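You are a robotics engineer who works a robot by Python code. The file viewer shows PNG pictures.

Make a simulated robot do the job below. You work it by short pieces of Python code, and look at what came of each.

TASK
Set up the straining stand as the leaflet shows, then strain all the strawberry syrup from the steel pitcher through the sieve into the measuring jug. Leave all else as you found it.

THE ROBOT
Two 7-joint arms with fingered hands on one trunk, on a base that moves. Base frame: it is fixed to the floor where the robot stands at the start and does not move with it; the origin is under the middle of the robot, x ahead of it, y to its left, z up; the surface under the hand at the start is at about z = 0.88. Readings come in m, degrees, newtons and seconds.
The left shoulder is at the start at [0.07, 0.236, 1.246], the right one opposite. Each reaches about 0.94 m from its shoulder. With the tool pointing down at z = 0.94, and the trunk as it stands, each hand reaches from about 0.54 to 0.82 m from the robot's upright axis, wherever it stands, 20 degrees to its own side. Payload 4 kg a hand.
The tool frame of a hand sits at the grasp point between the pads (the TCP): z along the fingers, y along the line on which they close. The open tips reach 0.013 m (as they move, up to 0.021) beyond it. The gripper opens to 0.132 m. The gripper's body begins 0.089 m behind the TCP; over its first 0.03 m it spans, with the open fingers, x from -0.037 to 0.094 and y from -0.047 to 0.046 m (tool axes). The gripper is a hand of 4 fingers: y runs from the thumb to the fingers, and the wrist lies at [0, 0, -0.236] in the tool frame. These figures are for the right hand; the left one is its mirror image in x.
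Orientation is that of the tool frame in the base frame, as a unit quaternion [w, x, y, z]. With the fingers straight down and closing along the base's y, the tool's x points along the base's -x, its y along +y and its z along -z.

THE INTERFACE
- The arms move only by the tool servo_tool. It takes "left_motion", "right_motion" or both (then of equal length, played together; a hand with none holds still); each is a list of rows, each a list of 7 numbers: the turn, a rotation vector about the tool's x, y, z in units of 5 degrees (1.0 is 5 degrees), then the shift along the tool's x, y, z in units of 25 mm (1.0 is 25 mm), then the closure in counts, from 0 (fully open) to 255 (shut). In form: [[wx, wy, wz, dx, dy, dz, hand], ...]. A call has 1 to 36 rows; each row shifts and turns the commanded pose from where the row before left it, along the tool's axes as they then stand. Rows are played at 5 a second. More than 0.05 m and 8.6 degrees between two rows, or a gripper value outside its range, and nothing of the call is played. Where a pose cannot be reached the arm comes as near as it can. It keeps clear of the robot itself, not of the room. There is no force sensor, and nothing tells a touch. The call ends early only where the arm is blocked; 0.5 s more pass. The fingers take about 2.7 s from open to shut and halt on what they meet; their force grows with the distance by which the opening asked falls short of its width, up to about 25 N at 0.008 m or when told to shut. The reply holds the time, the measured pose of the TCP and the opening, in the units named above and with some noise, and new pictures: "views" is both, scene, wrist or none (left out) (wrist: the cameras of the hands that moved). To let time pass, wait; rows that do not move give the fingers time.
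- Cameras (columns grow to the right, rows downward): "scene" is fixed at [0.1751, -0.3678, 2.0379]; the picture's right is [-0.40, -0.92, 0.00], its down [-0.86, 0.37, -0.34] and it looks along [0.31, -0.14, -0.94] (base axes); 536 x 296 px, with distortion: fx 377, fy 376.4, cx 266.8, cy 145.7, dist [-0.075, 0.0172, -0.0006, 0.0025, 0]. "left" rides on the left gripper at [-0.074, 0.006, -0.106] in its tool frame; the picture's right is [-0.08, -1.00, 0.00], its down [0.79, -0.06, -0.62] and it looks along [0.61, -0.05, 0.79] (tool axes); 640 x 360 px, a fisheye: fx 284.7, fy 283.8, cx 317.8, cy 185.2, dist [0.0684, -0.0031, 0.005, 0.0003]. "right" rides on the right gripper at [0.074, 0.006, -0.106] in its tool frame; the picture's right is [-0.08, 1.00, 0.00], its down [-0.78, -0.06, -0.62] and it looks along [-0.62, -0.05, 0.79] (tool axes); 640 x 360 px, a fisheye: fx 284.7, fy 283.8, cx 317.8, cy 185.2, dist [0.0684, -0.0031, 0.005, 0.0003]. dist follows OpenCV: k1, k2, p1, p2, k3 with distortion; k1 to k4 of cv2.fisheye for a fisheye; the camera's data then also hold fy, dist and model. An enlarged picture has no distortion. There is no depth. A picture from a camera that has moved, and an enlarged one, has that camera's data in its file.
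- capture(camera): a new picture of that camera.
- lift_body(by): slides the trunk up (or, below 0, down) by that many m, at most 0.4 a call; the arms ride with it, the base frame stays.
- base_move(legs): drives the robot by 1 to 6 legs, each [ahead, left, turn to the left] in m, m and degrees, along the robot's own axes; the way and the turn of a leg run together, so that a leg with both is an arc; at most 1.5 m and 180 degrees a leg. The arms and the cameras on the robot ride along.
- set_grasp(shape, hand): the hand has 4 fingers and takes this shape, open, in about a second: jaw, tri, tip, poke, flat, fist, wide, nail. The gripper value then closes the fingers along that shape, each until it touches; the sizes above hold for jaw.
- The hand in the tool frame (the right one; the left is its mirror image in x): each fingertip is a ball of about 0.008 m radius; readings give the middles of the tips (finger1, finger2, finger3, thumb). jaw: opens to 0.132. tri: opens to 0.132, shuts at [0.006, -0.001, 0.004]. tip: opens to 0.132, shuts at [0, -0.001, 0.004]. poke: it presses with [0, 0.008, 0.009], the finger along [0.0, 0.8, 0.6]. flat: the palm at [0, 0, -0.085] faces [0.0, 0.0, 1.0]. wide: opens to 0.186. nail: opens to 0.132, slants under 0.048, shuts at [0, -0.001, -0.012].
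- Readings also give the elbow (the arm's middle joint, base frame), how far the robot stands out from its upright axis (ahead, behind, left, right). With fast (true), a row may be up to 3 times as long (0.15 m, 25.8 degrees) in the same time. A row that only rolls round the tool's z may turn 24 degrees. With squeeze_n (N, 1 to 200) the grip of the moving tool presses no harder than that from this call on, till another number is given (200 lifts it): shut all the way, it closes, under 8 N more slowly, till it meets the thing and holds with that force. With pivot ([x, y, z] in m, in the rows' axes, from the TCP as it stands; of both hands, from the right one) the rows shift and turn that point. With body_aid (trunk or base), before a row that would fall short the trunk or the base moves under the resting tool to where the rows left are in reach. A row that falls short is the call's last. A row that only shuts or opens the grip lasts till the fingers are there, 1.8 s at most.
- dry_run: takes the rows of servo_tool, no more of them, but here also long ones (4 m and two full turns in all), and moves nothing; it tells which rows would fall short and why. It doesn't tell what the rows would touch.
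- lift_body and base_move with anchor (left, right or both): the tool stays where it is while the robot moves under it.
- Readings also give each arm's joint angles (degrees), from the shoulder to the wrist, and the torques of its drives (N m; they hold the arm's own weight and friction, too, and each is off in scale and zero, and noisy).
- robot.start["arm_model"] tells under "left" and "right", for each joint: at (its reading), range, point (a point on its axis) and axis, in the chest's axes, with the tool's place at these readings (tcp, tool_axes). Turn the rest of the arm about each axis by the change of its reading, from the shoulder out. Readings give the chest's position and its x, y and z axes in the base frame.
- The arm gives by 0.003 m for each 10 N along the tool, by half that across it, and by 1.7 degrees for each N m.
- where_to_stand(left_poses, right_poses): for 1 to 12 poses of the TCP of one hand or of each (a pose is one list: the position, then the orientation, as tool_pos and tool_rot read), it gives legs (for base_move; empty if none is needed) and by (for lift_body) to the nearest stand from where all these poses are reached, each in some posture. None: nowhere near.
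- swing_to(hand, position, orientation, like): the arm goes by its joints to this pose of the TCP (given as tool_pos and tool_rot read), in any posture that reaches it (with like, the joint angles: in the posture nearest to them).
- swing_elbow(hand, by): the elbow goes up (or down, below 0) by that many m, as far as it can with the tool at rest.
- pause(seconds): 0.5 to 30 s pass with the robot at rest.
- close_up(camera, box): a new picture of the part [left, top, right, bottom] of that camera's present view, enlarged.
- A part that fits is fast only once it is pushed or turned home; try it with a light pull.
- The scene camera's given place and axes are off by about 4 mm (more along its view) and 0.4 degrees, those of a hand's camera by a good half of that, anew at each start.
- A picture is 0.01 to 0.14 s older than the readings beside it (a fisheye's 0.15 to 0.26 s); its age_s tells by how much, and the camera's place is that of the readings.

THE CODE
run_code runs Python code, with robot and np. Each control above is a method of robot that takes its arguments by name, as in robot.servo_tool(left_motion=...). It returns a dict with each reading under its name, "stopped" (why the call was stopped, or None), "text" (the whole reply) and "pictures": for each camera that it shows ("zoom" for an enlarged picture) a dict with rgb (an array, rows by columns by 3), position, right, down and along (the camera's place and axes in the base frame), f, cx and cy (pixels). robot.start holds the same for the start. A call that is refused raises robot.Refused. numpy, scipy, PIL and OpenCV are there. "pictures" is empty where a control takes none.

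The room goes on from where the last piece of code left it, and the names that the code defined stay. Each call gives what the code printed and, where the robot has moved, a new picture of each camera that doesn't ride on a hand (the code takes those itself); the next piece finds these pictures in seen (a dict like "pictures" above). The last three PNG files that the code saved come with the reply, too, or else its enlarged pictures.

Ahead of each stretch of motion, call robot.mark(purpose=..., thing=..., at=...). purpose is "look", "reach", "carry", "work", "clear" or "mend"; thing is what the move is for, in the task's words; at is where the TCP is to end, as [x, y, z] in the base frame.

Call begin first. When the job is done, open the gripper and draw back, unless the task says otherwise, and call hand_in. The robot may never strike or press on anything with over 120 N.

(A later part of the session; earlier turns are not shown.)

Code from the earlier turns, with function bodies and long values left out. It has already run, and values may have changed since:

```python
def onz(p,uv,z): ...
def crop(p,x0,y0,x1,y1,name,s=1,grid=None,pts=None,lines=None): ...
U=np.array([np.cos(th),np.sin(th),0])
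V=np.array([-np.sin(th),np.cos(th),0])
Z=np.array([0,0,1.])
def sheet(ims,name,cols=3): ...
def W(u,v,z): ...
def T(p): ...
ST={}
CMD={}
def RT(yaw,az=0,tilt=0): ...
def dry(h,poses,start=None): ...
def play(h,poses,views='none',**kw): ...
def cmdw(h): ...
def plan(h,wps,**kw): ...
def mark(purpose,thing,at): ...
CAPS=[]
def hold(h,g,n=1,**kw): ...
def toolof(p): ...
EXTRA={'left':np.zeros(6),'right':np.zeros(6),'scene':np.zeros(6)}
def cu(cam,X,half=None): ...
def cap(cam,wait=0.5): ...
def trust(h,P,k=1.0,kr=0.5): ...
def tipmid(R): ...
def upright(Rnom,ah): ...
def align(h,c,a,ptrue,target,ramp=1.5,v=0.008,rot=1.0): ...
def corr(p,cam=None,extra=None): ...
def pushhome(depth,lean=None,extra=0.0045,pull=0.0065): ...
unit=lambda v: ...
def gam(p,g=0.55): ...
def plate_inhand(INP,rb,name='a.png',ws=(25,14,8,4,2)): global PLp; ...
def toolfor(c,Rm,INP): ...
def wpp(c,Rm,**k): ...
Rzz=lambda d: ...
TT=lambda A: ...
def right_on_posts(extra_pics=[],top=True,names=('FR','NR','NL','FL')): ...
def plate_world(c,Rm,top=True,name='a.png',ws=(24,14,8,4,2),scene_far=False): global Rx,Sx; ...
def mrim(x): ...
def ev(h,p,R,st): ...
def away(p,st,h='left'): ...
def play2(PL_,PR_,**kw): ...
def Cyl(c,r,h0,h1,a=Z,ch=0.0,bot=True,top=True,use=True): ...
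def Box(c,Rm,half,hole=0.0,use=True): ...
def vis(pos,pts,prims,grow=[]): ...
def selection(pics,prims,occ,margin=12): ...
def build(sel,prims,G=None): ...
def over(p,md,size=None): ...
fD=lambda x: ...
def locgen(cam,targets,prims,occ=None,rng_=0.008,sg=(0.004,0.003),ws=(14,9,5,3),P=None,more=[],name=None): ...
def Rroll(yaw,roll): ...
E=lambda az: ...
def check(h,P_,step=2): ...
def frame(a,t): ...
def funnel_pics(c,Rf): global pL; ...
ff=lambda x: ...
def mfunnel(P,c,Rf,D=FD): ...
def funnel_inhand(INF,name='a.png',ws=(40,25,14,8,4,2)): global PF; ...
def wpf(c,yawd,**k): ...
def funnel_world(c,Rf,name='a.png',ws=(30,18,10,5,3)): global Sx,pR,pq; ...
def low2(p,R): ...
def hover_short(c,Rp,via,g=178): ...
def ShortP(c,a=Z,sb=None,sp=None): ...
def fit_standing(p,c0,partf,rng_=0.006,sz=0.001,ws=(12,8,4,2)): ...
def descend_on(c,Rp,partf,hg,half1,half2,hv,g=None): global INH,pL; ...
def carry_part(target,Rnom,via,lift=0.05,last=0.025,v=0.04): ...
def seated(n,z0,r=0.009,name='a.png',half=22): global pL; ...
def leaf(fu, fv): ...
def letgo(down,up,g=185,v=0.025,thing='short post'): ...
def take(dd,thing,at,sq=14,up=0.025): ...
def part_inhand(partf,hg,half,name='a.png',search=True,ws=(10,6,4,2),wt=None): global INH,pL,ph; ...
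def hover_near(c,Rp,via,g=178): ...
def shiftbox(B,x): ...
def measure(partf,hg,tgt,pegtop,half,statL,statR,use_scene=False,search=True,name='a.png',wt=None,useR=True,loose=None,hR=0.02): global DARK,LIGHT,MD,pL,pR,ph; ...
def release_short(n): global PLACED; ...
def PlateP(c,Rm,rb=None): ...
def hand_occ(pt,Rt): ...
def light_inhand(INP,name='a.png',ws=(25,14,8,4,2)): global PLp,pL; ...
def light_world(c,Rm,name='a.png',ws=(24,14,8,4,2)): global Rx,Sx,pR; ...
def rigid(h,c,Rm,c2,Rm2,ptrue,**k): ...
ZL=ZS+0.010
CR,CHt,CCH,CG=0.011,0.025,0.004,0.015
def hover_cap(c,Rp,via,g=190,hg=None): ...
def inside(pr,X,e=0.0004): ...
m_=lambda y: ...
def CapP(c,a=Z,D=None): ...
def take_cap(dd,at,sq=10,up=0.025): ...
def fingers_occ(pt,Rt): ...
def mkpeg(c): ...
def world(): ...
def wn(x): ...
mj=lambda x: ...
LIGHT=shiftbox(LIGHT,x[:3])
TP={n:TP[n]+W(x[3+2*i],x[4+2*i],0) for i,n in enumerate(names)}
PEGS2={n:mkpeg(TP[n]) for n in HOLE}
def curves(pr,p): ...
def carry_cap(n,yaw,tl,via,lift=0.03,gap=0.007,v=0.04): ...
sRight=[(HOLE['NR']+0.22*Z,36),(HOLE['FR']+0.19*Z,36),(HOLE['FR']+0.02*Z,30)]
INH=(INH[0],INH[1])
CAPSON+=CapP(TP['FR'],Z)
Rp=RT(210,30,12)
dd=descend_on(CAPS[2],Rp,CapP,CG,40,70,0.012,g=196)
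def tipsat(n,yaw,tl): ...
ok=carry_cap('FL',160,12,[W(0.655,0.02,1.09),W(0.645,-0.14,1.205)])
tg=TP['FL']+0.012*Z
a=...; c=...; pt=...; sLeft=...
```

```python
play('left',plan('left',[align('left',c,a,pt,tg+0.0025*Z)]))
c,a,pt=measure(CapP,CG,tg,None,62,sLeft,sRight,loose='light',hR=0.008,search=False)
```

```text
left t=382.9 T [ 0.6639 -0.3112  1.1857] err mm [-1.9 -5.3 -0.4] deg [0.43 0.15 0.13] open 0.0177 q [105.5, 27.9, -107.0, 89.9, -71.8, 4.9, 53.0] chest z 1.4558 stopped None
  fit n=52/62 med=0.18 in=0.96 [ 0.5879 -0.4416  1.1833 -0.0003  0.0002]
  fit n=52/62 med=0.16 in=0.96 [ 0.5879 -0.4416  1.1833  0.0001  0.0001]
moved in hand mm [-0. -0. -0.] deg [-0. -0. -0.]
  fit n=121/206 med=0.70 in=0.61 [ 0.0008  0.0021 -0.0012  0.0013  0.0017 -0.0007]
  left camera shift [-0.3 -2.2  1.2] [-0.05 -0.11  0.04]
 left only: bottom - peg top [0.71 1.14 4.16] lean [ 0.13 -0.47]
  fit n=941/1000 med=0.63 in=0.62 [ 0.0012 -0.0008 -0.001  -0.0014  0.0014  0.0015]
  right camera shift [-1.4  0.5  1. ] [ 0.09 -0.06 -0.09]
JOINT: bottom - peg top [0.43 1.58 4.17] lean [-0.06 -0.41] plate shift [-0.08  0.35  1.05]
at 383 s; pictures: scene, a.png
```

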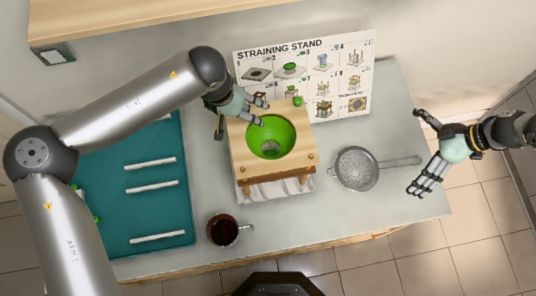

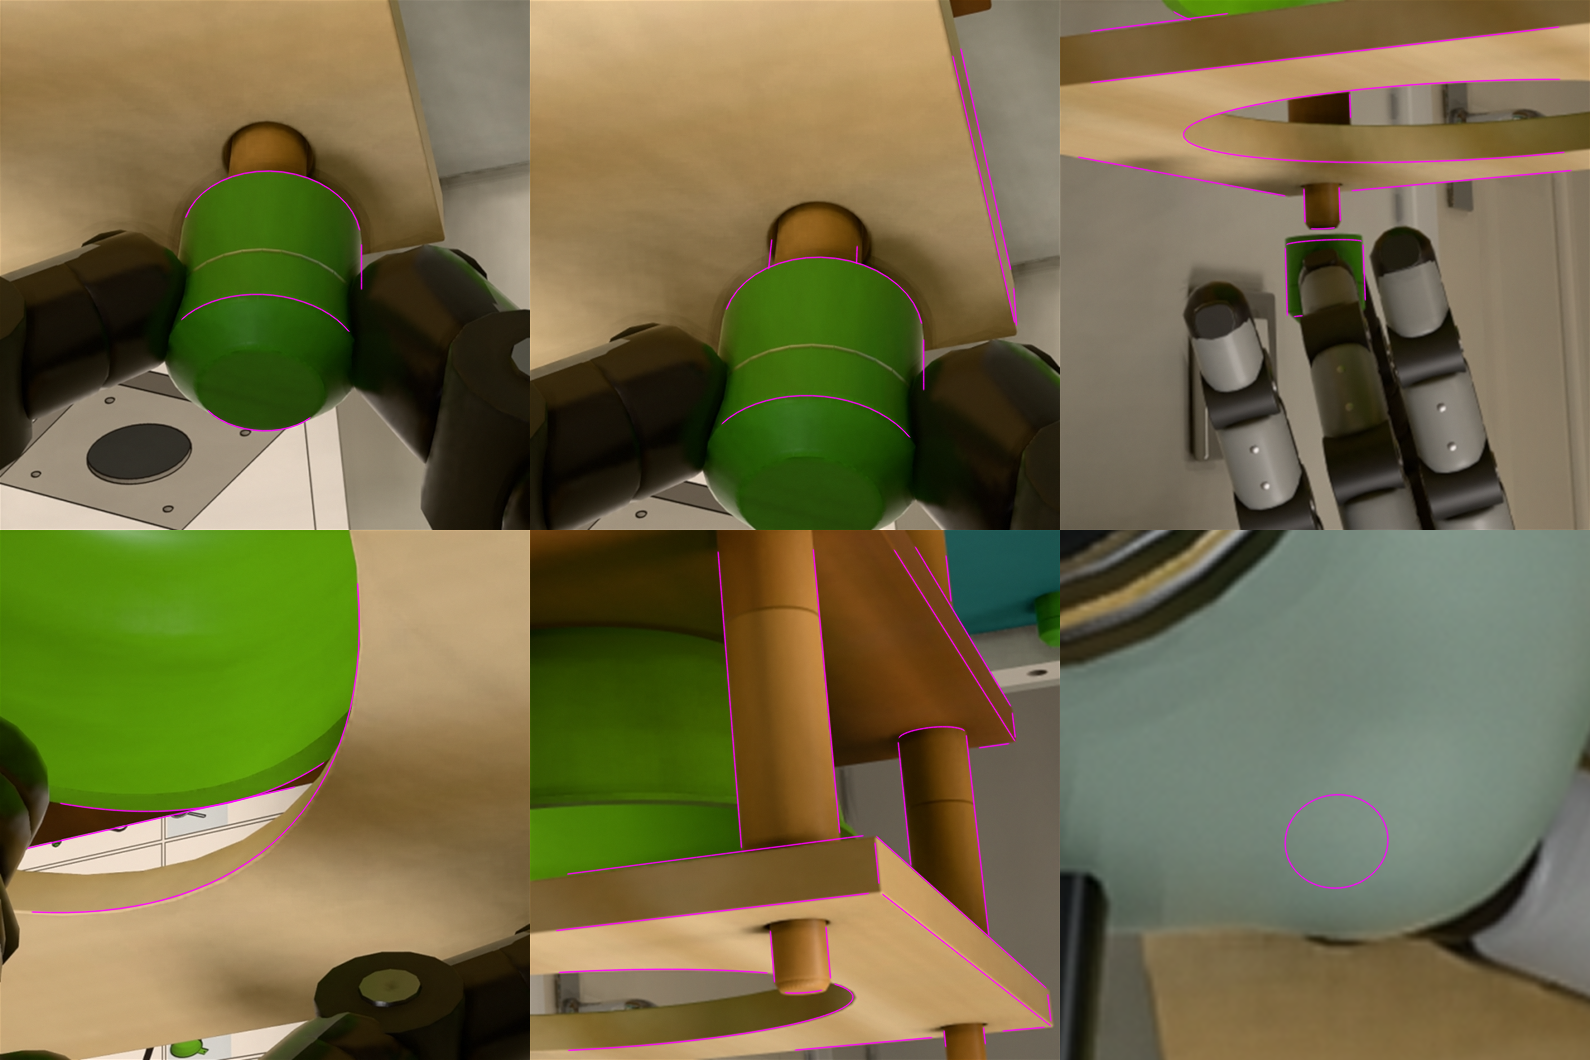

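```python
tq=np.array(ST['left_joint torques'])
play('left',plan('left',[dict(d=-0.0004*V-0.0015*Z,v=0.004,b=0.001),dict(d=-0.0052*Z,v=0.005)]))
print((np.array(ST['left_joint torques'])-tq).round(1))
c,a,pt=measure(CapP,CG,tg,None,62,sLeft,sRight,loose='light',hR=0.004,search=False)
```

```text
left t=383.6 T [ 0.6659 -0.3108  1.1809] err mm [ 0.1 -4.4  1.5] deg [0.43 0.15 0.13] open 0.0177 q [104.8, 27.8, -107.2, 89.7, -71.2, 4.4, 52.9] chest z 1.4558 stopped None
[-0.1  0.3 -0.9  0.6 -0.  -0.1 -0.1]
  fit n=54/62 med=0.15 in=1.00 [ 0.5897 -0.4422  1.177   0.005   0.0039]
  fit n=54/62 med=0.16 in=1.00 [ 0.5897 -0.4422  1.177   0.0001  0.0001]
moved in hand mm [ 0.  0. -0.] deg [ 0.1 -0.3  0. ]
  fit n=116/178 med=0.62 in=0.66 [ 0.002   0.0013 -0.0012  0.0001 -0.0012  0.0012]
  left camera shift [-1.7 -1.7  1.2] [-0.02  0.07 -0.07]
 left only: bottom - peg top [ 0.76  1.16 -2.46] lean [ 0.44 -0.04]
  fit n=921/998 med=0.66 in=0.63 [ 0.0011 -0.0004 -0.0006 -0.002   0.0012  0.0019]
  right camera shift [-1.2  0.2  0.6] [ 0.13 -0.04 -0.11]
JOINT: bottom - peg top [ 0.61  1.86 -2.42] lean [ 0.33 -0.12] plate shift [-0.12  0.62  1.45]
at 384 s; pictures: scene, a.png
```

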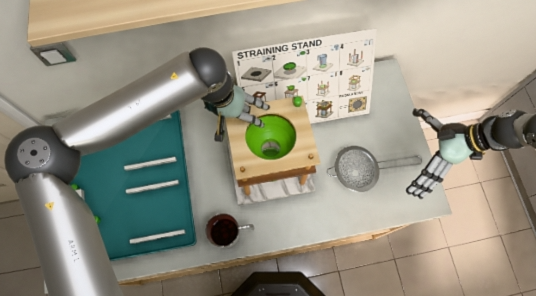

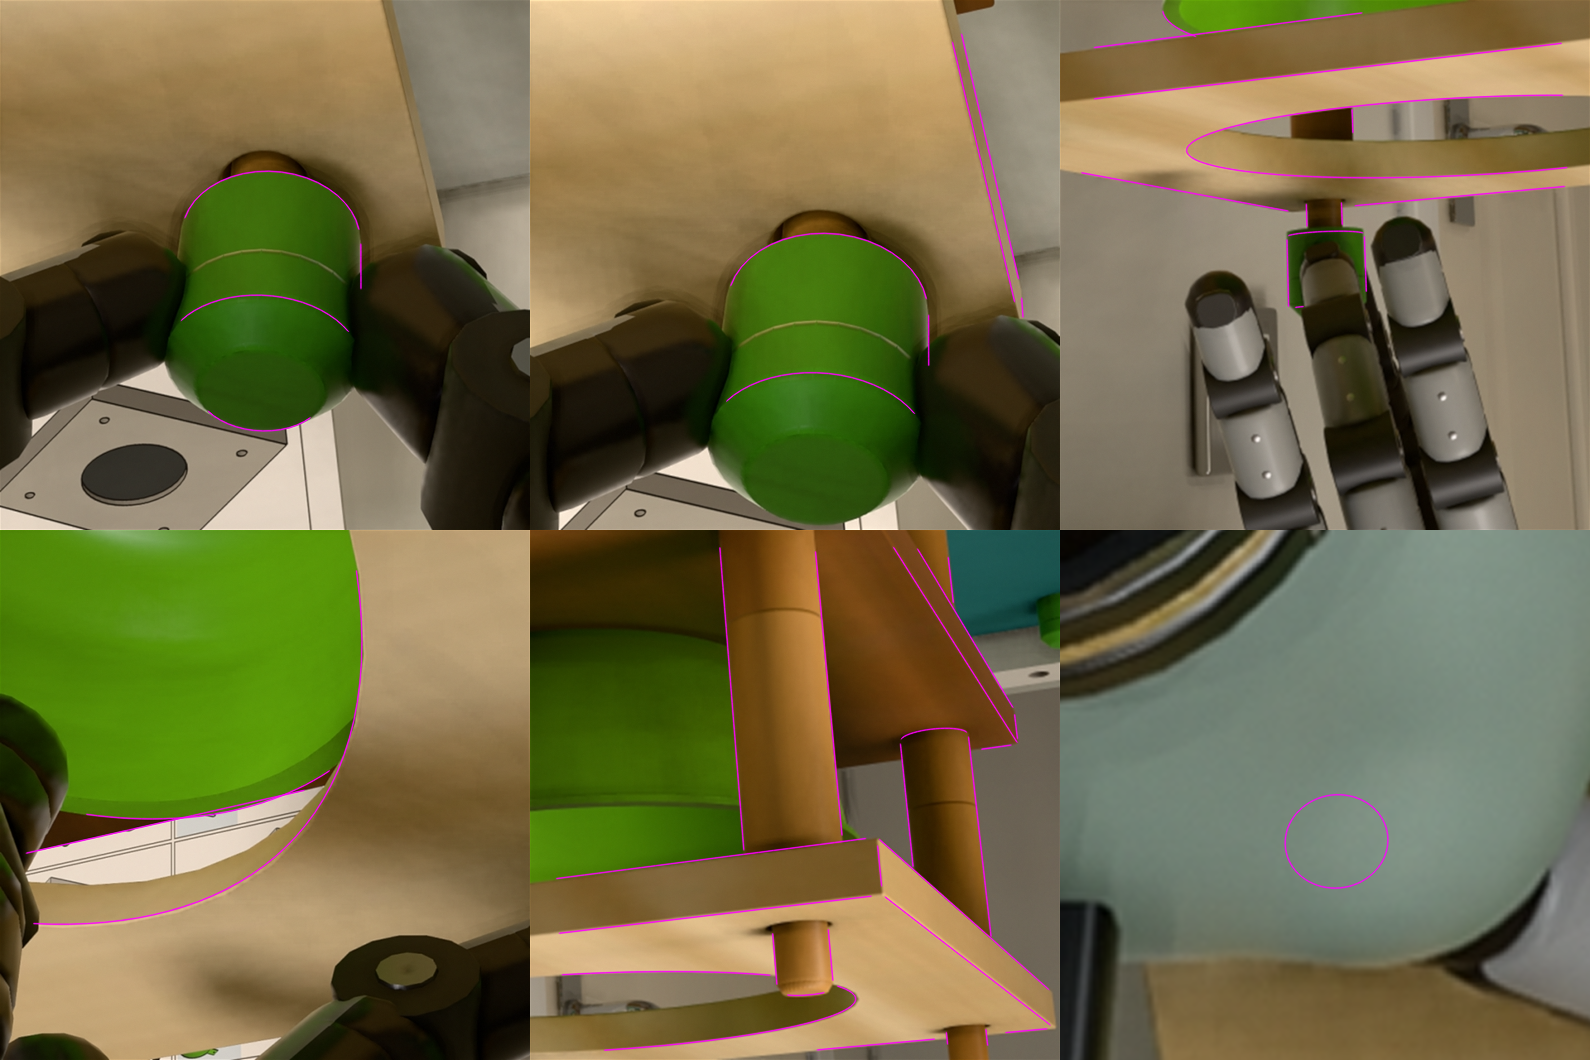

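```python
mark('work','cap',cmdw('left')[0]-0.011*Z)
pushhome(0.0082,extra=0.0035,pull=0)
seated('FL',0.246,r=0.011)
```

```text
left t=384.9 T [ 0.6643 -0.3118  1.1721] err mm [-1.5 -5.5  4.4] deg [ 0.2   0.04 -0.  ] open 0.0179 q [105.2, 27.6, -108.8, 89.9, -69.5, 4.5, 53.3] chest z 1.4538 stopped None
 push torque [-5.  -0.7 -1.4  0.  -0.4  0.3 -0. ] [[-0.0229, 0.0792, 0.0038], [-0.0004, 0.0154, 0.0044], [0.0228, 0.0837, 0.0025], [0.0001, -0.0187, 0.003]]
  fit n=925/990 med=0.67 in=0.62 [ 0.0006 -0.0001  0.0008 -0.0008  0.0001 -0.0012]
  right camera shift [-0.6 -0.1 -0.8] [0.05 0.01 0.07]
at 385 s; pictures: scene, a.png
```

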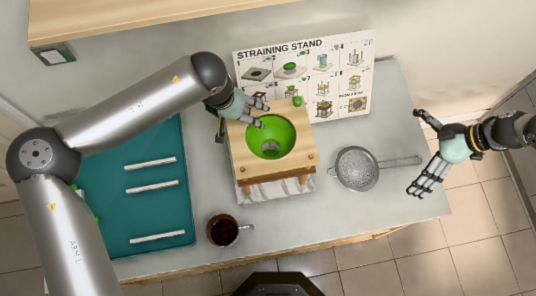

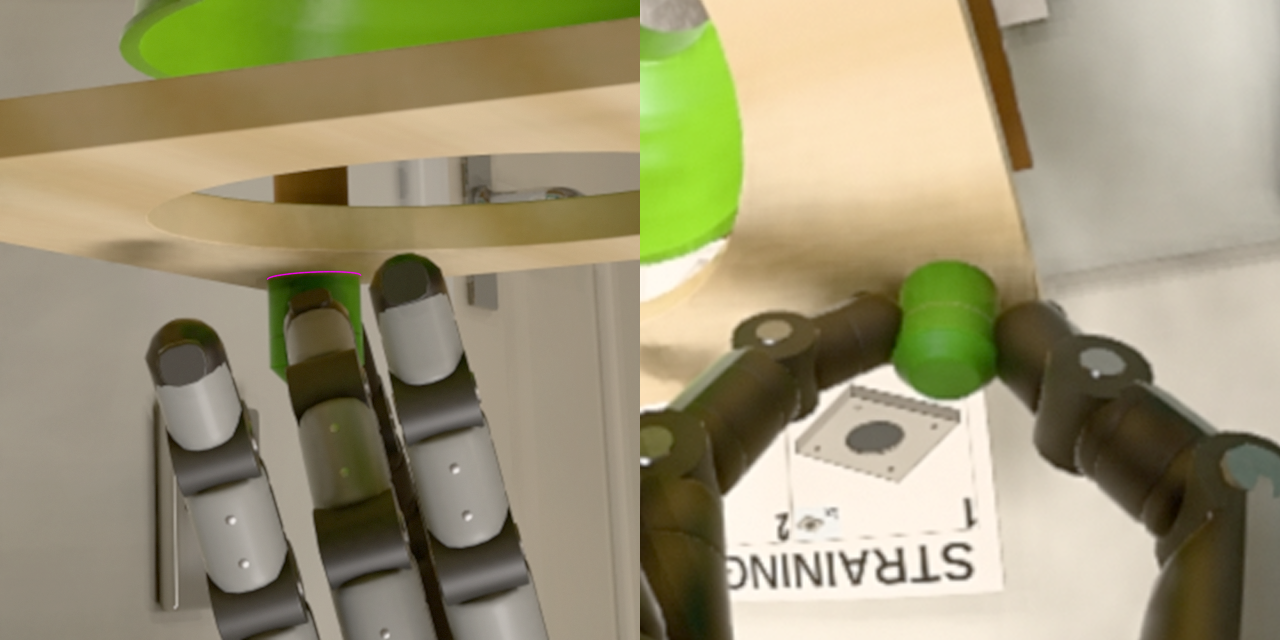

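```python
letgo(0.0,0.035,g=190,thing='cap')
CAPSON+=CapP(TP['FL'],Z); PEGS2['FL']['use']=False
seated('FL',0.246,r=0.011,half=35,name='b.png')
Rp=RT(195,15,12)
C1=CAPS[1]+0.001*U
P_,gp=hover_cap(C1,Rp,[dict(p=W(0.645,-0.2,1.215),b=0.06,v=0.045),dict(p=W(0.635,0.08,1.08),R=Rp,b=0.08,v=0.045)],hg=0.018)
check('left',P_); r=dry('left',P_); print(len(P_))
mark('reach','cap',gp)
if 'every row' in r['text']:
    play('left',P_)
    EXTRA['left']=np.zeros(6); pL=cap('left'); pL['extra']=np.zeros(6)
    pp=cu('left',C1+0.012*Z,70); pp['extra']=np.zeros(6); corr(pp); c1,m1=fit_standing(pp,C1,CapP); print('seen',(T(c1-C1)*1000).round(1))
    sheet([crop(gam(pL,0.8),140,0,500,360,None,640/360),over(pp,m1,640)],'a.png',2)
```

```text
left t=387.0 T [ 0.666  -0.3114  1.2032] err mm [ 0.2 -5.   0.5] deg [ 0.22  0.16 -0.12] open 0.0352 q [108.6, 27.2, -108.9, 89.8, -71.1, 7.6, 53.6] chest z 1.4571 stopped None
  fit n=947/1001 med=0.69 in=0.62 [ 0.0001 -0.0017 -0.0003  0.0003  0.001  -0.0001]
  right camera shift [-0.5  1.7  0.3] [-0.01 -0.06  0.01]
[(22, 41), (20, 49), (20, 58), (19, 68), (18, 87), (23, 130), (29, 193), (35, 257), (38, 286), (39, 289)]
every row is in reach
18
left t=391.4 T [0.6319 0.222  0.9369] err mm [-0.5 -4.7  2.1] deg [ 0.11  0.32 -0.17] open 0.0352 q [80.0, 67.9, -122.6, 64.0, -39.1, 7.7, 29.3] chest z 1.4564 stopped None
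  fit n=54/96 med=0.23 in=1.00 [ 0.0014  0.0017 -0.    ]
seen [ 1.  2. -0.]
at 391 s; pictures: scene, b.png, a.png
```

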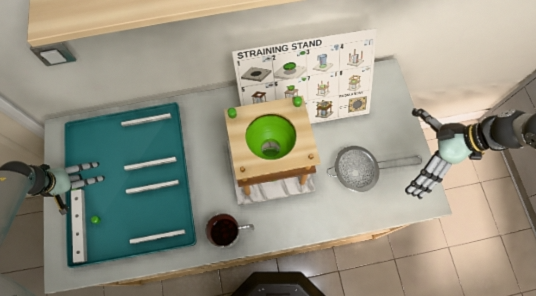

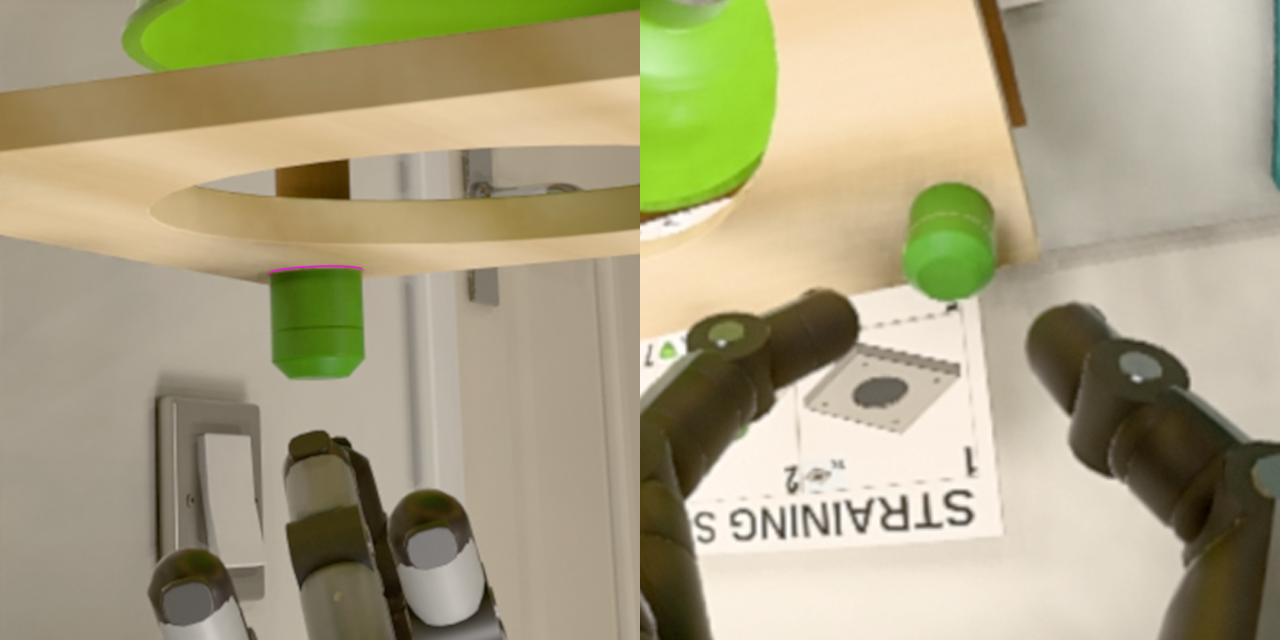

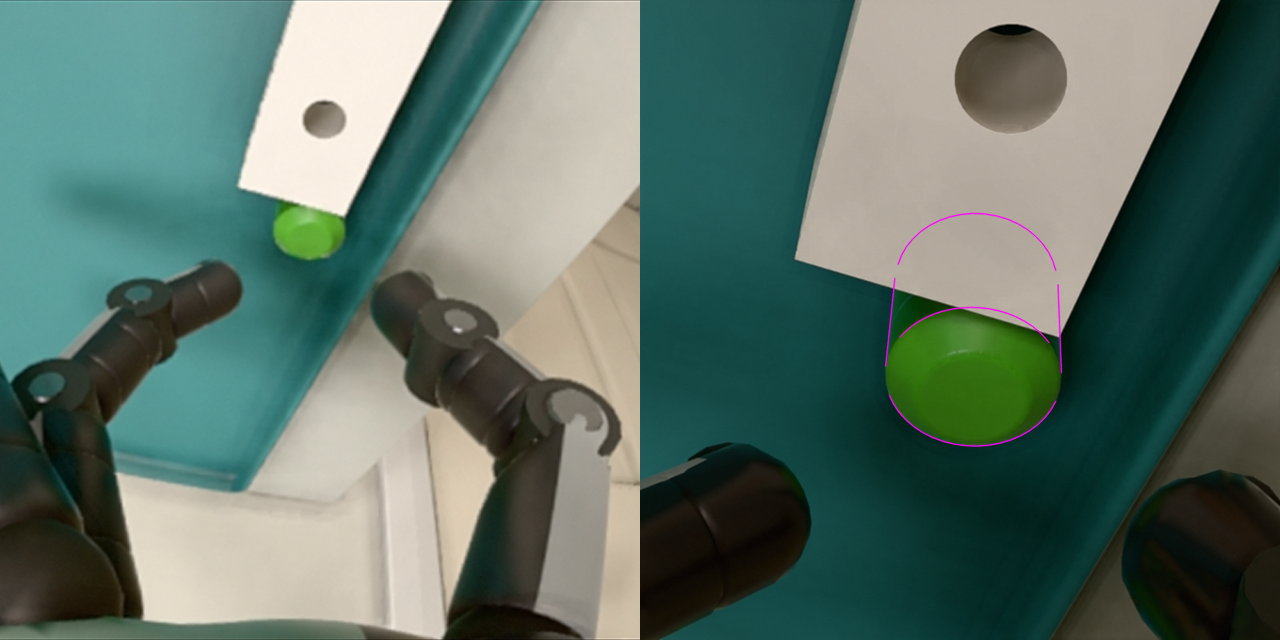

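```python
sc_=pp['rgb'].shape[1]/640
print(pp['rgb'].shape)
for nm,(x,y),z in (('rack corner R',(795-640,259),0.9065),('rack corner L',(1060-640,337),0.9065),('rack edge L',(1218-640,0),0.9065),('rim out',(1052-640,640),0.898),('rim out2',(1280-640,255),0.898)):
    print(nm,T(onz(pp,(x*sc_,y*sc_),z)).round(4))
print('cap',T(c1).round(4))
for yaw in (185,190,195):
    Rq=RT(yaw,yaw-180,12); g_=c1+0.018*Z-tipmid(Rq)
    print(yaw,[T(g_+Rq@np.array(t)).round(4) for t in ([0,0.0225,0.0044],[0,-0.0235,0.004],[0,0.0159,0.0044],[0,-0.0187,0.003])])
print(ST['left_fingertips'])
```

```text
(640, 640, 3)
rack corner R [0.625  0.2027 0.9065]
rack corner L [0.6248 0.2348 0.9065]
rack edge L [0.5835 0.2343 0.9065]
rim out [0.6882 0.259  0.898 ]
rim out2 [0.6106 0.2576 0.898 ]
cap [0.6357 0.2275 0.8847]
185 [array([0.6366, 0.2068, 0.9025]), array([0.6325, 0.2526, 0.9029]), array([0.636 , 0.2133, 0.9025]), array([0.6327, 0.2478, 0.9038])]
190 [array([0.6384, 0.2069, 0.9025]), array([0.6303, 0.2522, 0.9029]), array([0.6372, 0.2134, 0.9025]), array([0.6309, 0.2474, 0.9038])]
195 [array([0.6401, 0.2072, 0.9025]), array([0.6282, 0.2516, 0.9029]), array([0.6384, 0.2136, 0.9025]), array([0.6292, 0.247 , 0.9038])]
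[[-0.0229, 0.1022, -0.0127], [0.0003, 0.0249, 0.0053], [0.0235, 0.1028, -0.0118], [0.0, -0.0261, 0.0026]]
at 391 s; pictures: none, as the robot has not moved
```

```python
Rp=RT(204,24,12); HG3=0.0172
trust('left',pL)
gp=c1+HG3*Z-tipmid(Rp)-0.0005*V
play('left',plan('left',[dict(p=gp+0.018*Z,R=Rp,v=0.02,b=0.004,g=199),dict(p=gp+0.007*Z,v=0.012)]))
pL=cap('left'); pt,Rt=toolof(pL); c0=pt+tipmid(Rt)-(HG3+0.007)*Z; p2=cu('left',c0+0.012*Z,80); c2,m2=fit_standing(p2,c0,CapP,0.004,0.002)
print('off',(T(c2-c0)*1000).round(1),ST['left_fingertips']); sheet([over(p2,m2)],'a.png',1)
```

```text
trust [0.3 0.6 2.2] [ 0.05  0.09 -0.11]
left t=392.9 T [0.6314 0.223  0.9135] err mm [-1.9 -4.8  0.5] deg [-0.12  0.07  0.04] open 0.0303 q [74.7, 65.2, -120.1, 60.6, -37.5, 6.7, 38.8] chest z 1.4564 stopped None
  fit n=51/90 med=0.24 in=0.80 [ 0.0015  0.0001 -0.0012]
off [ 1.5  0.5 -1.2] [[-0.0229, 0.1022, -0.0127], [-0.0002, 0.0224, 0.0048], [0.0227, 0.0997, -0.0096], [0.0001, -0.024, 0.0033]]
at 393 s; pictures: scene, a.png
```

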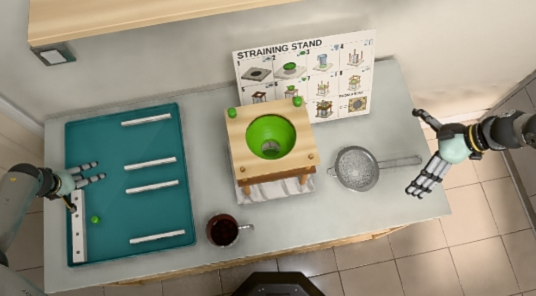

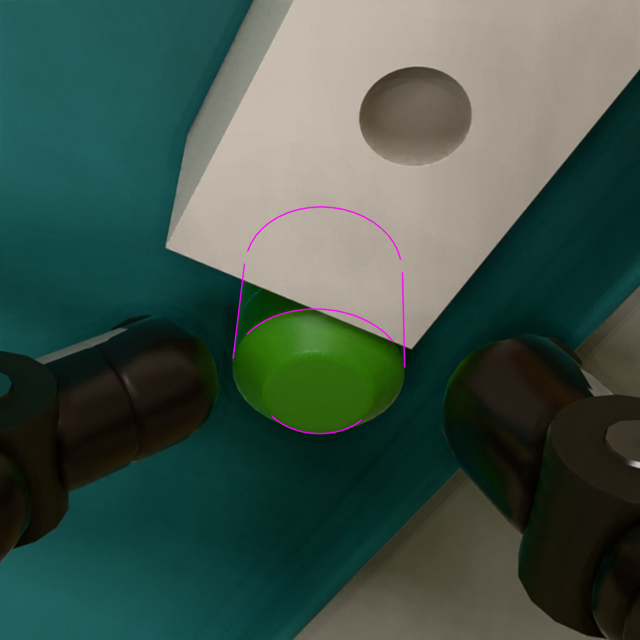

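```python
yd=Rp[:,1]
d_=0.0012*yd+0.0012*unit(np.cross(Z,yd))*np.sign(np.cross(Z,yd)@U)-0.0082*Z
print(T(d_))
play('left',plan('left',[dict(d=d_,v=0.006)]))
pL=cap('left'); pt,Rt=toolof(pL); c0=pt+tipmid(Rt)-HG3*Z; p2=cu('left',c0+0.012*Z,80); c2,m2=fit_standing(p2,c0,CapP,0.004,0.002)
print('off',(T(c2-c0)*1000).round(1),ST['left_fingertips']); sheet([over(p2,m2)],'a.png',1)
```

```text
[ 0.0016 -0.0006 -0.0082]
left t=393.7 T [0.632  0.2209 0.9063] err mm [-2.8 -6.3  1.5] deg [-0.12  0.07  0.04] open 0.0296 q [73.4, 64.1, -119.9, 59.3, -36.6, 7.1, 39.2] chest z 1.4564 stopped None
  fit n=44/90 med=0.22 in=0.91 [-0.0003  0.0028 -0.001 ]
off [-0.9  2.7 -1. ] [[-0.0226, 0.1031, -0.0123], [-0.0002, 0.0224, 0.0048], [0.0227, 0.0997, -0.0096], [0.0001, -0.024, 0.0033]]
at 394 s; pictures: scene, a.png
```

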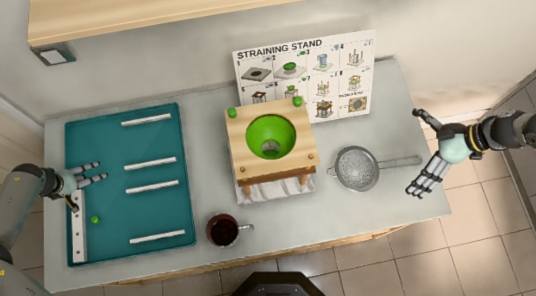

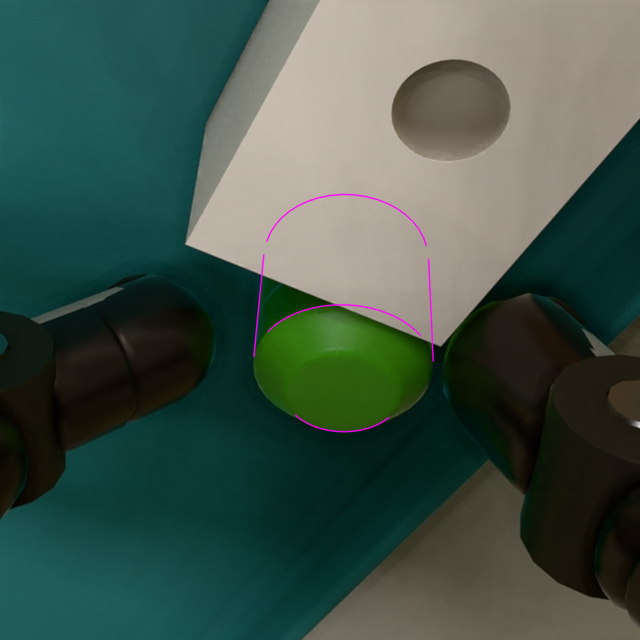

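```python
dd=W(-0.0002,0.0012,-0.001); INH=(Rt.T@(c2-pt-dd),Rt.T@Z)
p,R=CMD['left']
play('left',[(p+dd,R,210),(p+dd,R,255)],squeeze_n=10); hold('left',255,2)
mark('carry','cap',TP['NR']+0.016*Z); play('left',plan('left',[dict(d=0.008*Z+0.002*U,v=0.006,b=0.003),dict(d=0.024*Z+0.002*U,v=0.012)])); print(ST['left_fingertips'])
c,a=part_inhand(CapP,CG,62); print(INH, np.degrees(T(a)[:2]))
```

```text
left t=394.8 T [0.6317 0.2241 0.9039] err mm [-2.9 -4.3  0.1] deg [-0.12  0.07  0.04] open 0.0207 q [73.1, 63.9, -119.9, 58.6, -36.5, 7.5, 39.0] chest z 1.4576 stopped None
left t=395.3 T [0.632  0.2239 0.9037] err mm [-2.7 -4.6 -0.1] deg [-0.12  0.07  0.04] open 0.0199 q [73.1, 63.9, -119.9, 58.6, -36.4, 7.6, 39.0] chest z 1.4576 stopped None
left t=396.8 T [0.6355 0.2247 0.9362] err mm [-3.2 -3.7  0.4] deg [-0.2  -0.07  0.03] open 0.0193 q [77.8, 66.9, -119.0, 62.4, -41.2, 5.9, 37.3] chest z 1.4576 stopped None
[[-0.0226, 0.0799, 0.0026], [0.0003, 0.0169, 0.0037], [0.0226, 0.0836, 0.0024], [-0.0004, -0.0166, 0.0035]]
  fit n=57/69 med=0.45 in=0.79 [ 0.6741  0.0896  0.9296 -0.0186  0.1057]
  fit n=60/68 med=0.43 in=0.77 [ 0.6739  0.0896  0.93   -0.0024  0.001 ]
moved in hand mm [ 0.8  0.9 -0.4] deg [1.2 2.  0.3]
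(array([-0.0022,  0.0005,  0.0208]), array([ 0.2302,  0.0361, -0.9725])) [ 1.9021 -1.2111]
at 397 s; pictures: scene, a.png
```

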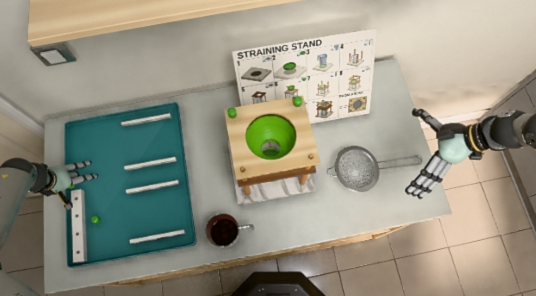

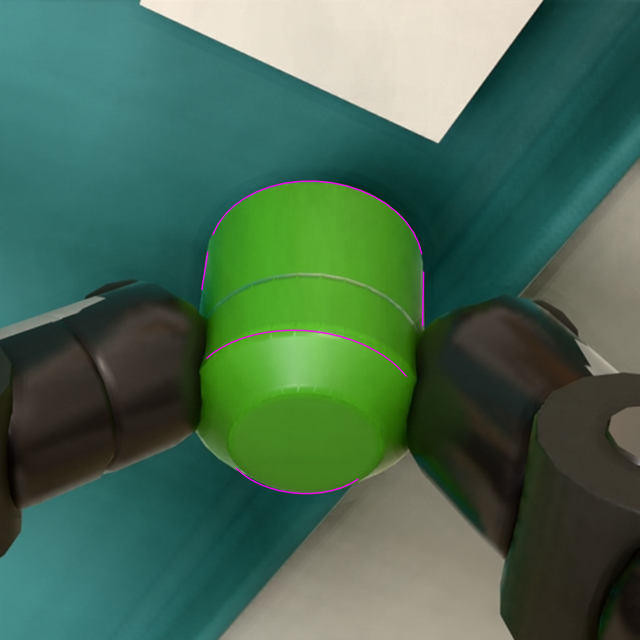

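```python
tipsat('NR',140,12)
ok=carry_cap('NR',140,12,[W(0.60,0.03,1.10),W(0.545,-0.17,1.212),W(0.52,-0.36,1.218)],v=0.042)
tg=TP['NR']+0.012*Z
if ok:
    sLeft=[(tg-0.008*Z,55),(LIGHT['c']+0.0644*E(200),60),(TP['NL'],45)]
    c,a,pt=measure(CapP,CG,tg,None,62,sLeft,sRight,loose='light',hR=0.008,search=False)
```

```text
tip [ 0.448 -0.525  1.169] over plate mm 7.8 r 0.194
  tip [ 0.506 -0.492  1.171] over plate mm 9.8 r 0.129
  tip [ 0.48  -0.556  1.18 ] over plate mm 18.6 r 0.196
  tip [ 0.527 -0.465  1.17 ] over plate mm 8.6 r 0.096
[(36, 274), (32, 224), (26, 171), (21, 131), (16, 119), (16, 128), (18, 141), (20, 146), (24, 151), (28, 155), (28, 158), (27, 164), (27, 165)]
least gap over the pegs 0.0183
every row is in reach
left t=402.7 T [ 0.5165 -0.4824  1.1927] err mm [ 0.1 -4.7 -0.5] deg [ 0.24 -0.03  0.02] open 0.0192 q [110.1, 8.0, -106.3, 101.0, -65.3, 5.9, 64.7] chest z 1.4556 stopped None
[[-0.0226, 0.0799, 0.0026], [0.0003, 0.0169, 0.0037], [0.0226, 0.0836, 0.0024], [-0.0004, -0.0166, 0.0035]]
  fit n=64/68 med=0.26 in=0.89 [ 0.405  -0.5784  1.1861  0.0061  0.0251]
  fit n=63/67 med=0.25 in=0.89 [ 0.405  -0.5784  1.1862  0.0003  0.0002]
moved in hand mm [ 0.2 -0.2 -0. ] deg [-0.9 -1.2 -0.2]
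  fit n=336/368 med=0.46 in=0.64 [ 0.0024  0.0034 -0.      0.0017 -0.0024  0.003 ]
  left camera shift [-1.6 -3.8  0. ] [-0.13  0.11 -0.17]
 left only: bottom - peg top [-1.62 -3.91  5.71] lean [0.23 1.4 ]
  fit n=922/980 med=0.62 in=0.66 [-0.0001 -0.0002  0.0011 -0.0002  0.0014 -0.001 ]
  right camera shift [ 0.1  0.2 -1.1] [ 0.03 -0.07  0.06]
JOINT: bottom - peg top [-1.41 -3.83  5.39] lean [0.35 1.45] plate shift [-0.14  0.32  0.85]
at 403 s; pictures: scene, a.png
```

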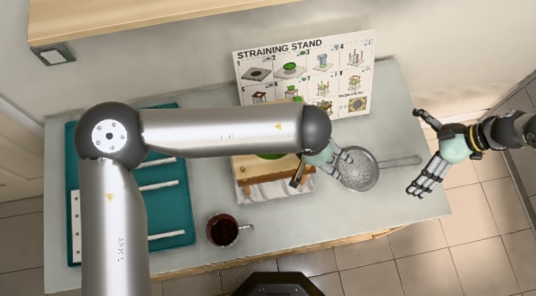

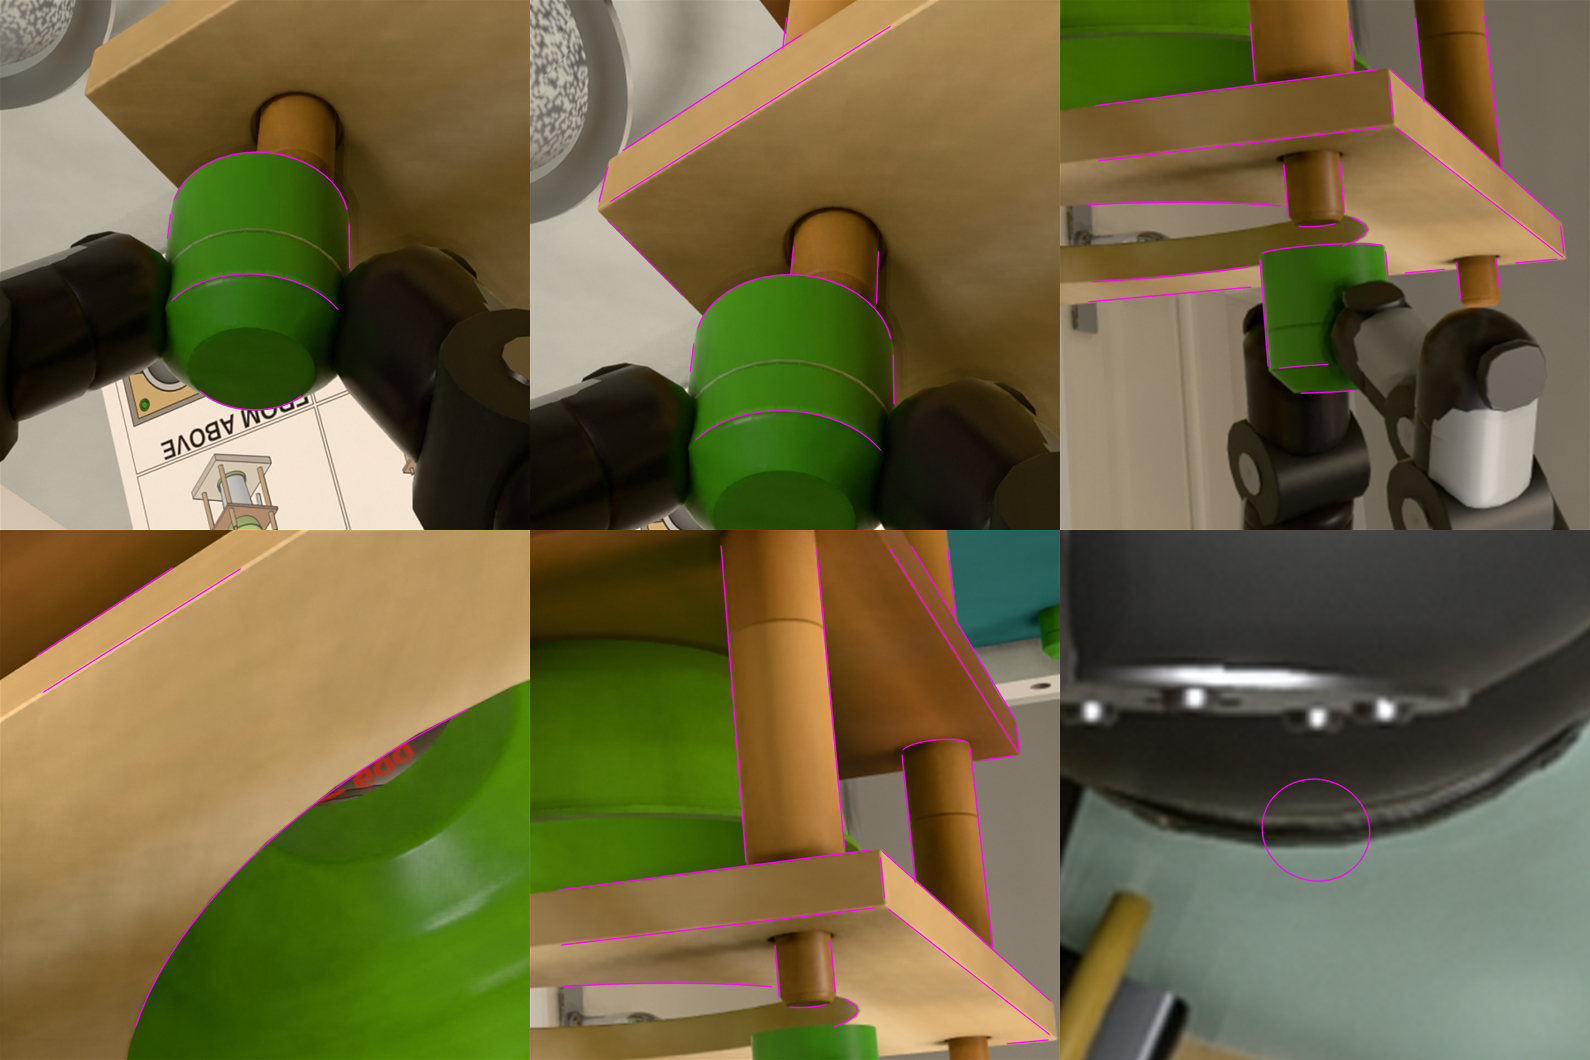

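```python
play('left',plan('left',[align('left',c,a,pt,tg+0.002*Z-0.0005*V)]))
c,a,pt=measure(CapP,CG,tg,None,62,sLeft,sRight,loose='light',hR=0.008,search=False)
```

```text
left t=404.1 T [ 0.518  -0.4818  1.1887] err mm [ 0.3 -6.8 -1.2] deg [ 0.31  0.18 -0.05] open 0.0192 q [110.2, 6.9, -106.9, 100.1, -66.2, 6.2, 64.6] chest z 1.4556 stopped None
  fit n=62/67 med=0.27 in=0.97 [ 0.4066 -0.5782  1.1838  0.0002  0.0002]
  fit n=62/67 med=0.26 in=0.97 [ 0.4066 -0.5782  1.1838 -0.0001  0.0002]
moved in hand mm [-0.1 -0.  -0.1] deg [-0. -0. -0.]
  fit n=315/338 med=0.47 in=0.63 [ 0.0017 -0.0011  0.0016  0.0015 -0.002   0.0008]
  left camera shift [-1.9  0.8 -1.6] [-0.11  0.09 -0.04]
 left only: bottom - peg top [-0.18  1.81  1.77] lean [-0.02 -0.14]
  fit n=908/966 med=0.66 in=0.69 [-0.0001 -0.0006  0.0006  0.0007  0.0009 -0.0013]
  right camera shift [ 0.   0.6 -0.6] [-0.03 -0.06  0.07]
JOINT: bottom - peg top [0.03 1.66 1.25] lean [ 0.03 -0.18] plate shift [-0.2   0.18  0.9 ]
at 404 s; pictures: scene, a.png
```

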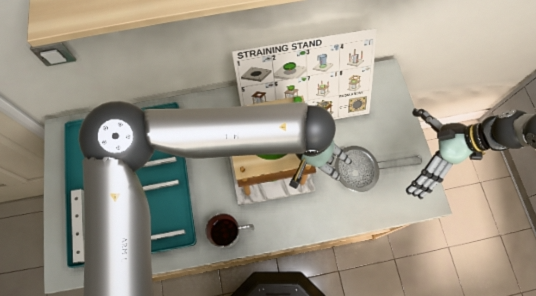

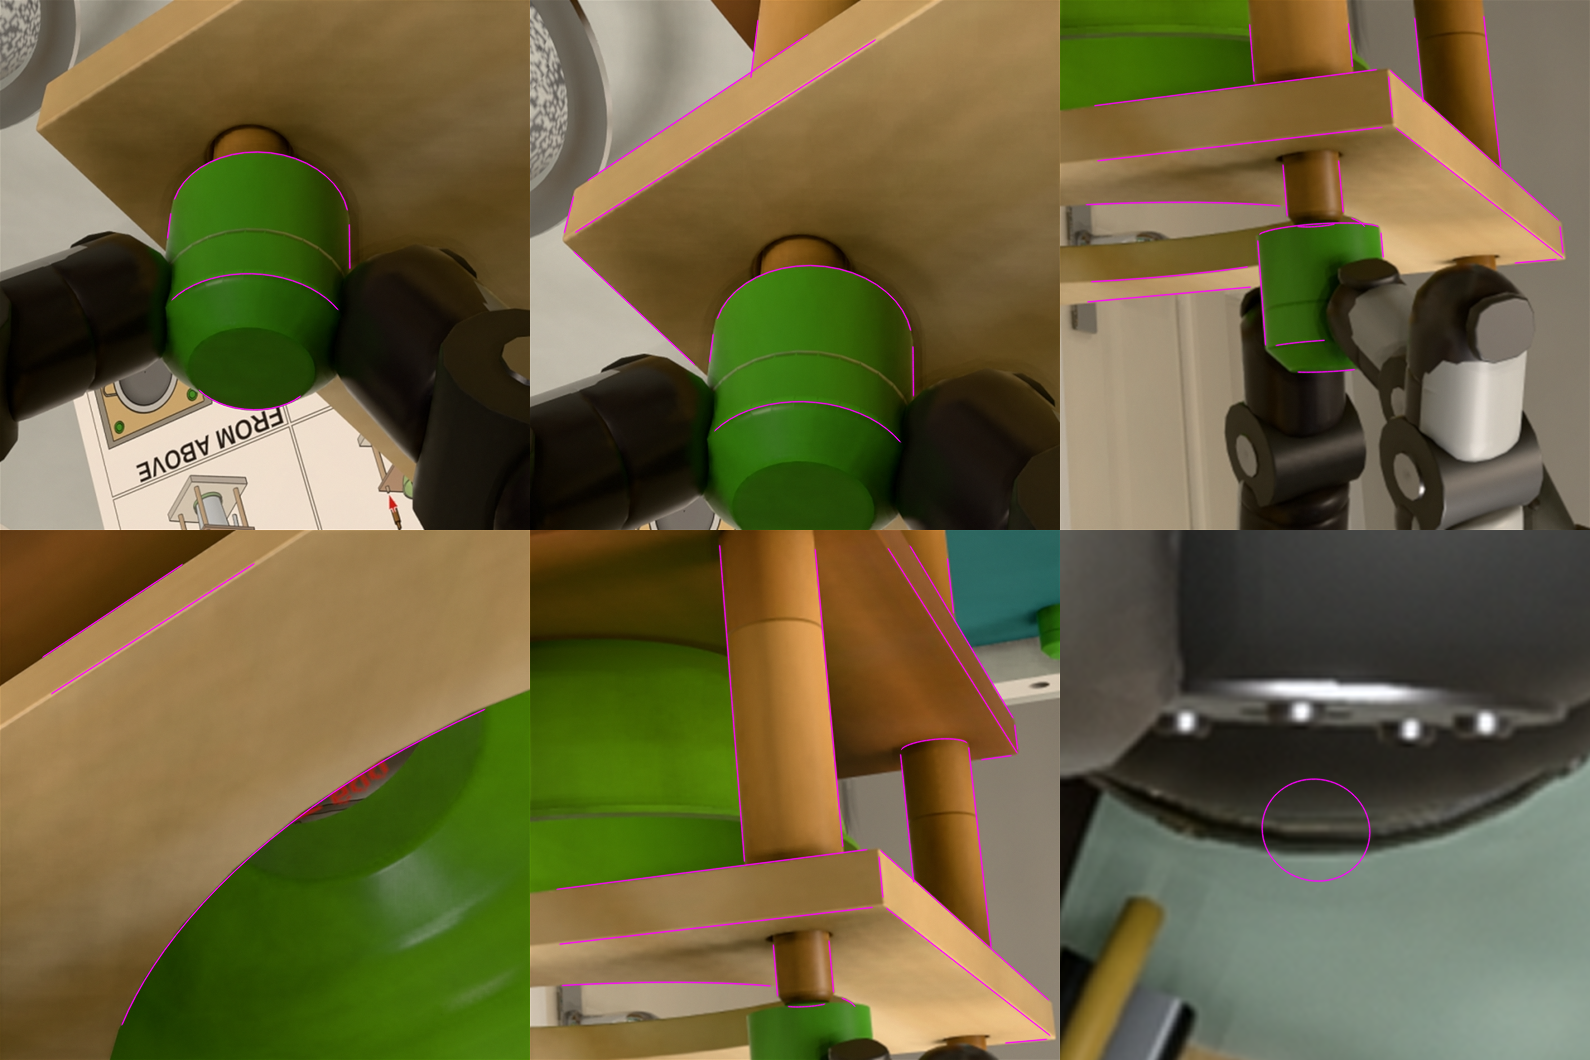

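```python
tq=np.array(ST['left_joint torques'])
play('left',plan('left',[dict(d=-0.0013*V-0.0004*Z,v=0.003,b=0.0005),dict(d=-0.005*Z,v=0.004)]))
print((np.array(ST['left_joint torques'])-tq).round(1))
c,a,pt=measure(CapP,CG,tg,None,62,sLeft,sRight,loose='light',hR=0.004,search=False)
```

```text
left t=405.0 T [ 0.5164 -0.481   1.1832] err mm [-1.3 -4.7 -1.3] deg [ 0.31  0.18 -0.05] open 0.0192 q [109.6, 6.8, -107.2, 100.0, -65.9, 5.7, 64.5] chest z 1.4556 stopped None
[-0.  -0.3 -0.4 -0.1  0.1  0.   0. ]
  fit n=63/67 med=0.23 in=0.97 [ 0.4063 -0.5786  1.1776  0.0004 -0.0001]
  fit n=63/67 med=0.23 in=0.97 [ 0.4063 -0.5786  1.1776  0.      0.0001]
moved in hand mm [-0. -0. -0.] deg [ 0. -0.  0.]
  fit n=302/319 med=0.44 in=0.63 [ 0.0023  0.0004 -0.0018  0.0008 -0.0021  0.0013]
  left camera shift [-2.2 -0.9  1.8] [-0.07  0.11 -0.07]
 left only: bottom - peg top [-0.68 -0.2  -1.15] lean [ 0.02 -0.17]
  fit n=882/938 med=0.60 in=0.68 [-0.0001 -0.0001  0.0011 -0.0003  0.0016 -0.0015]
  right camera shift [ 0.   0.1 -1.1] [ 0.03 -0.08  0.08]
JOINT: bottom - peg top [-0.33 -0.5  -1.98] lean [ 0.1  -0.27] plate shift [-0.2   0.17  0.75]
at 405 s; pictures: scene, a.png
```

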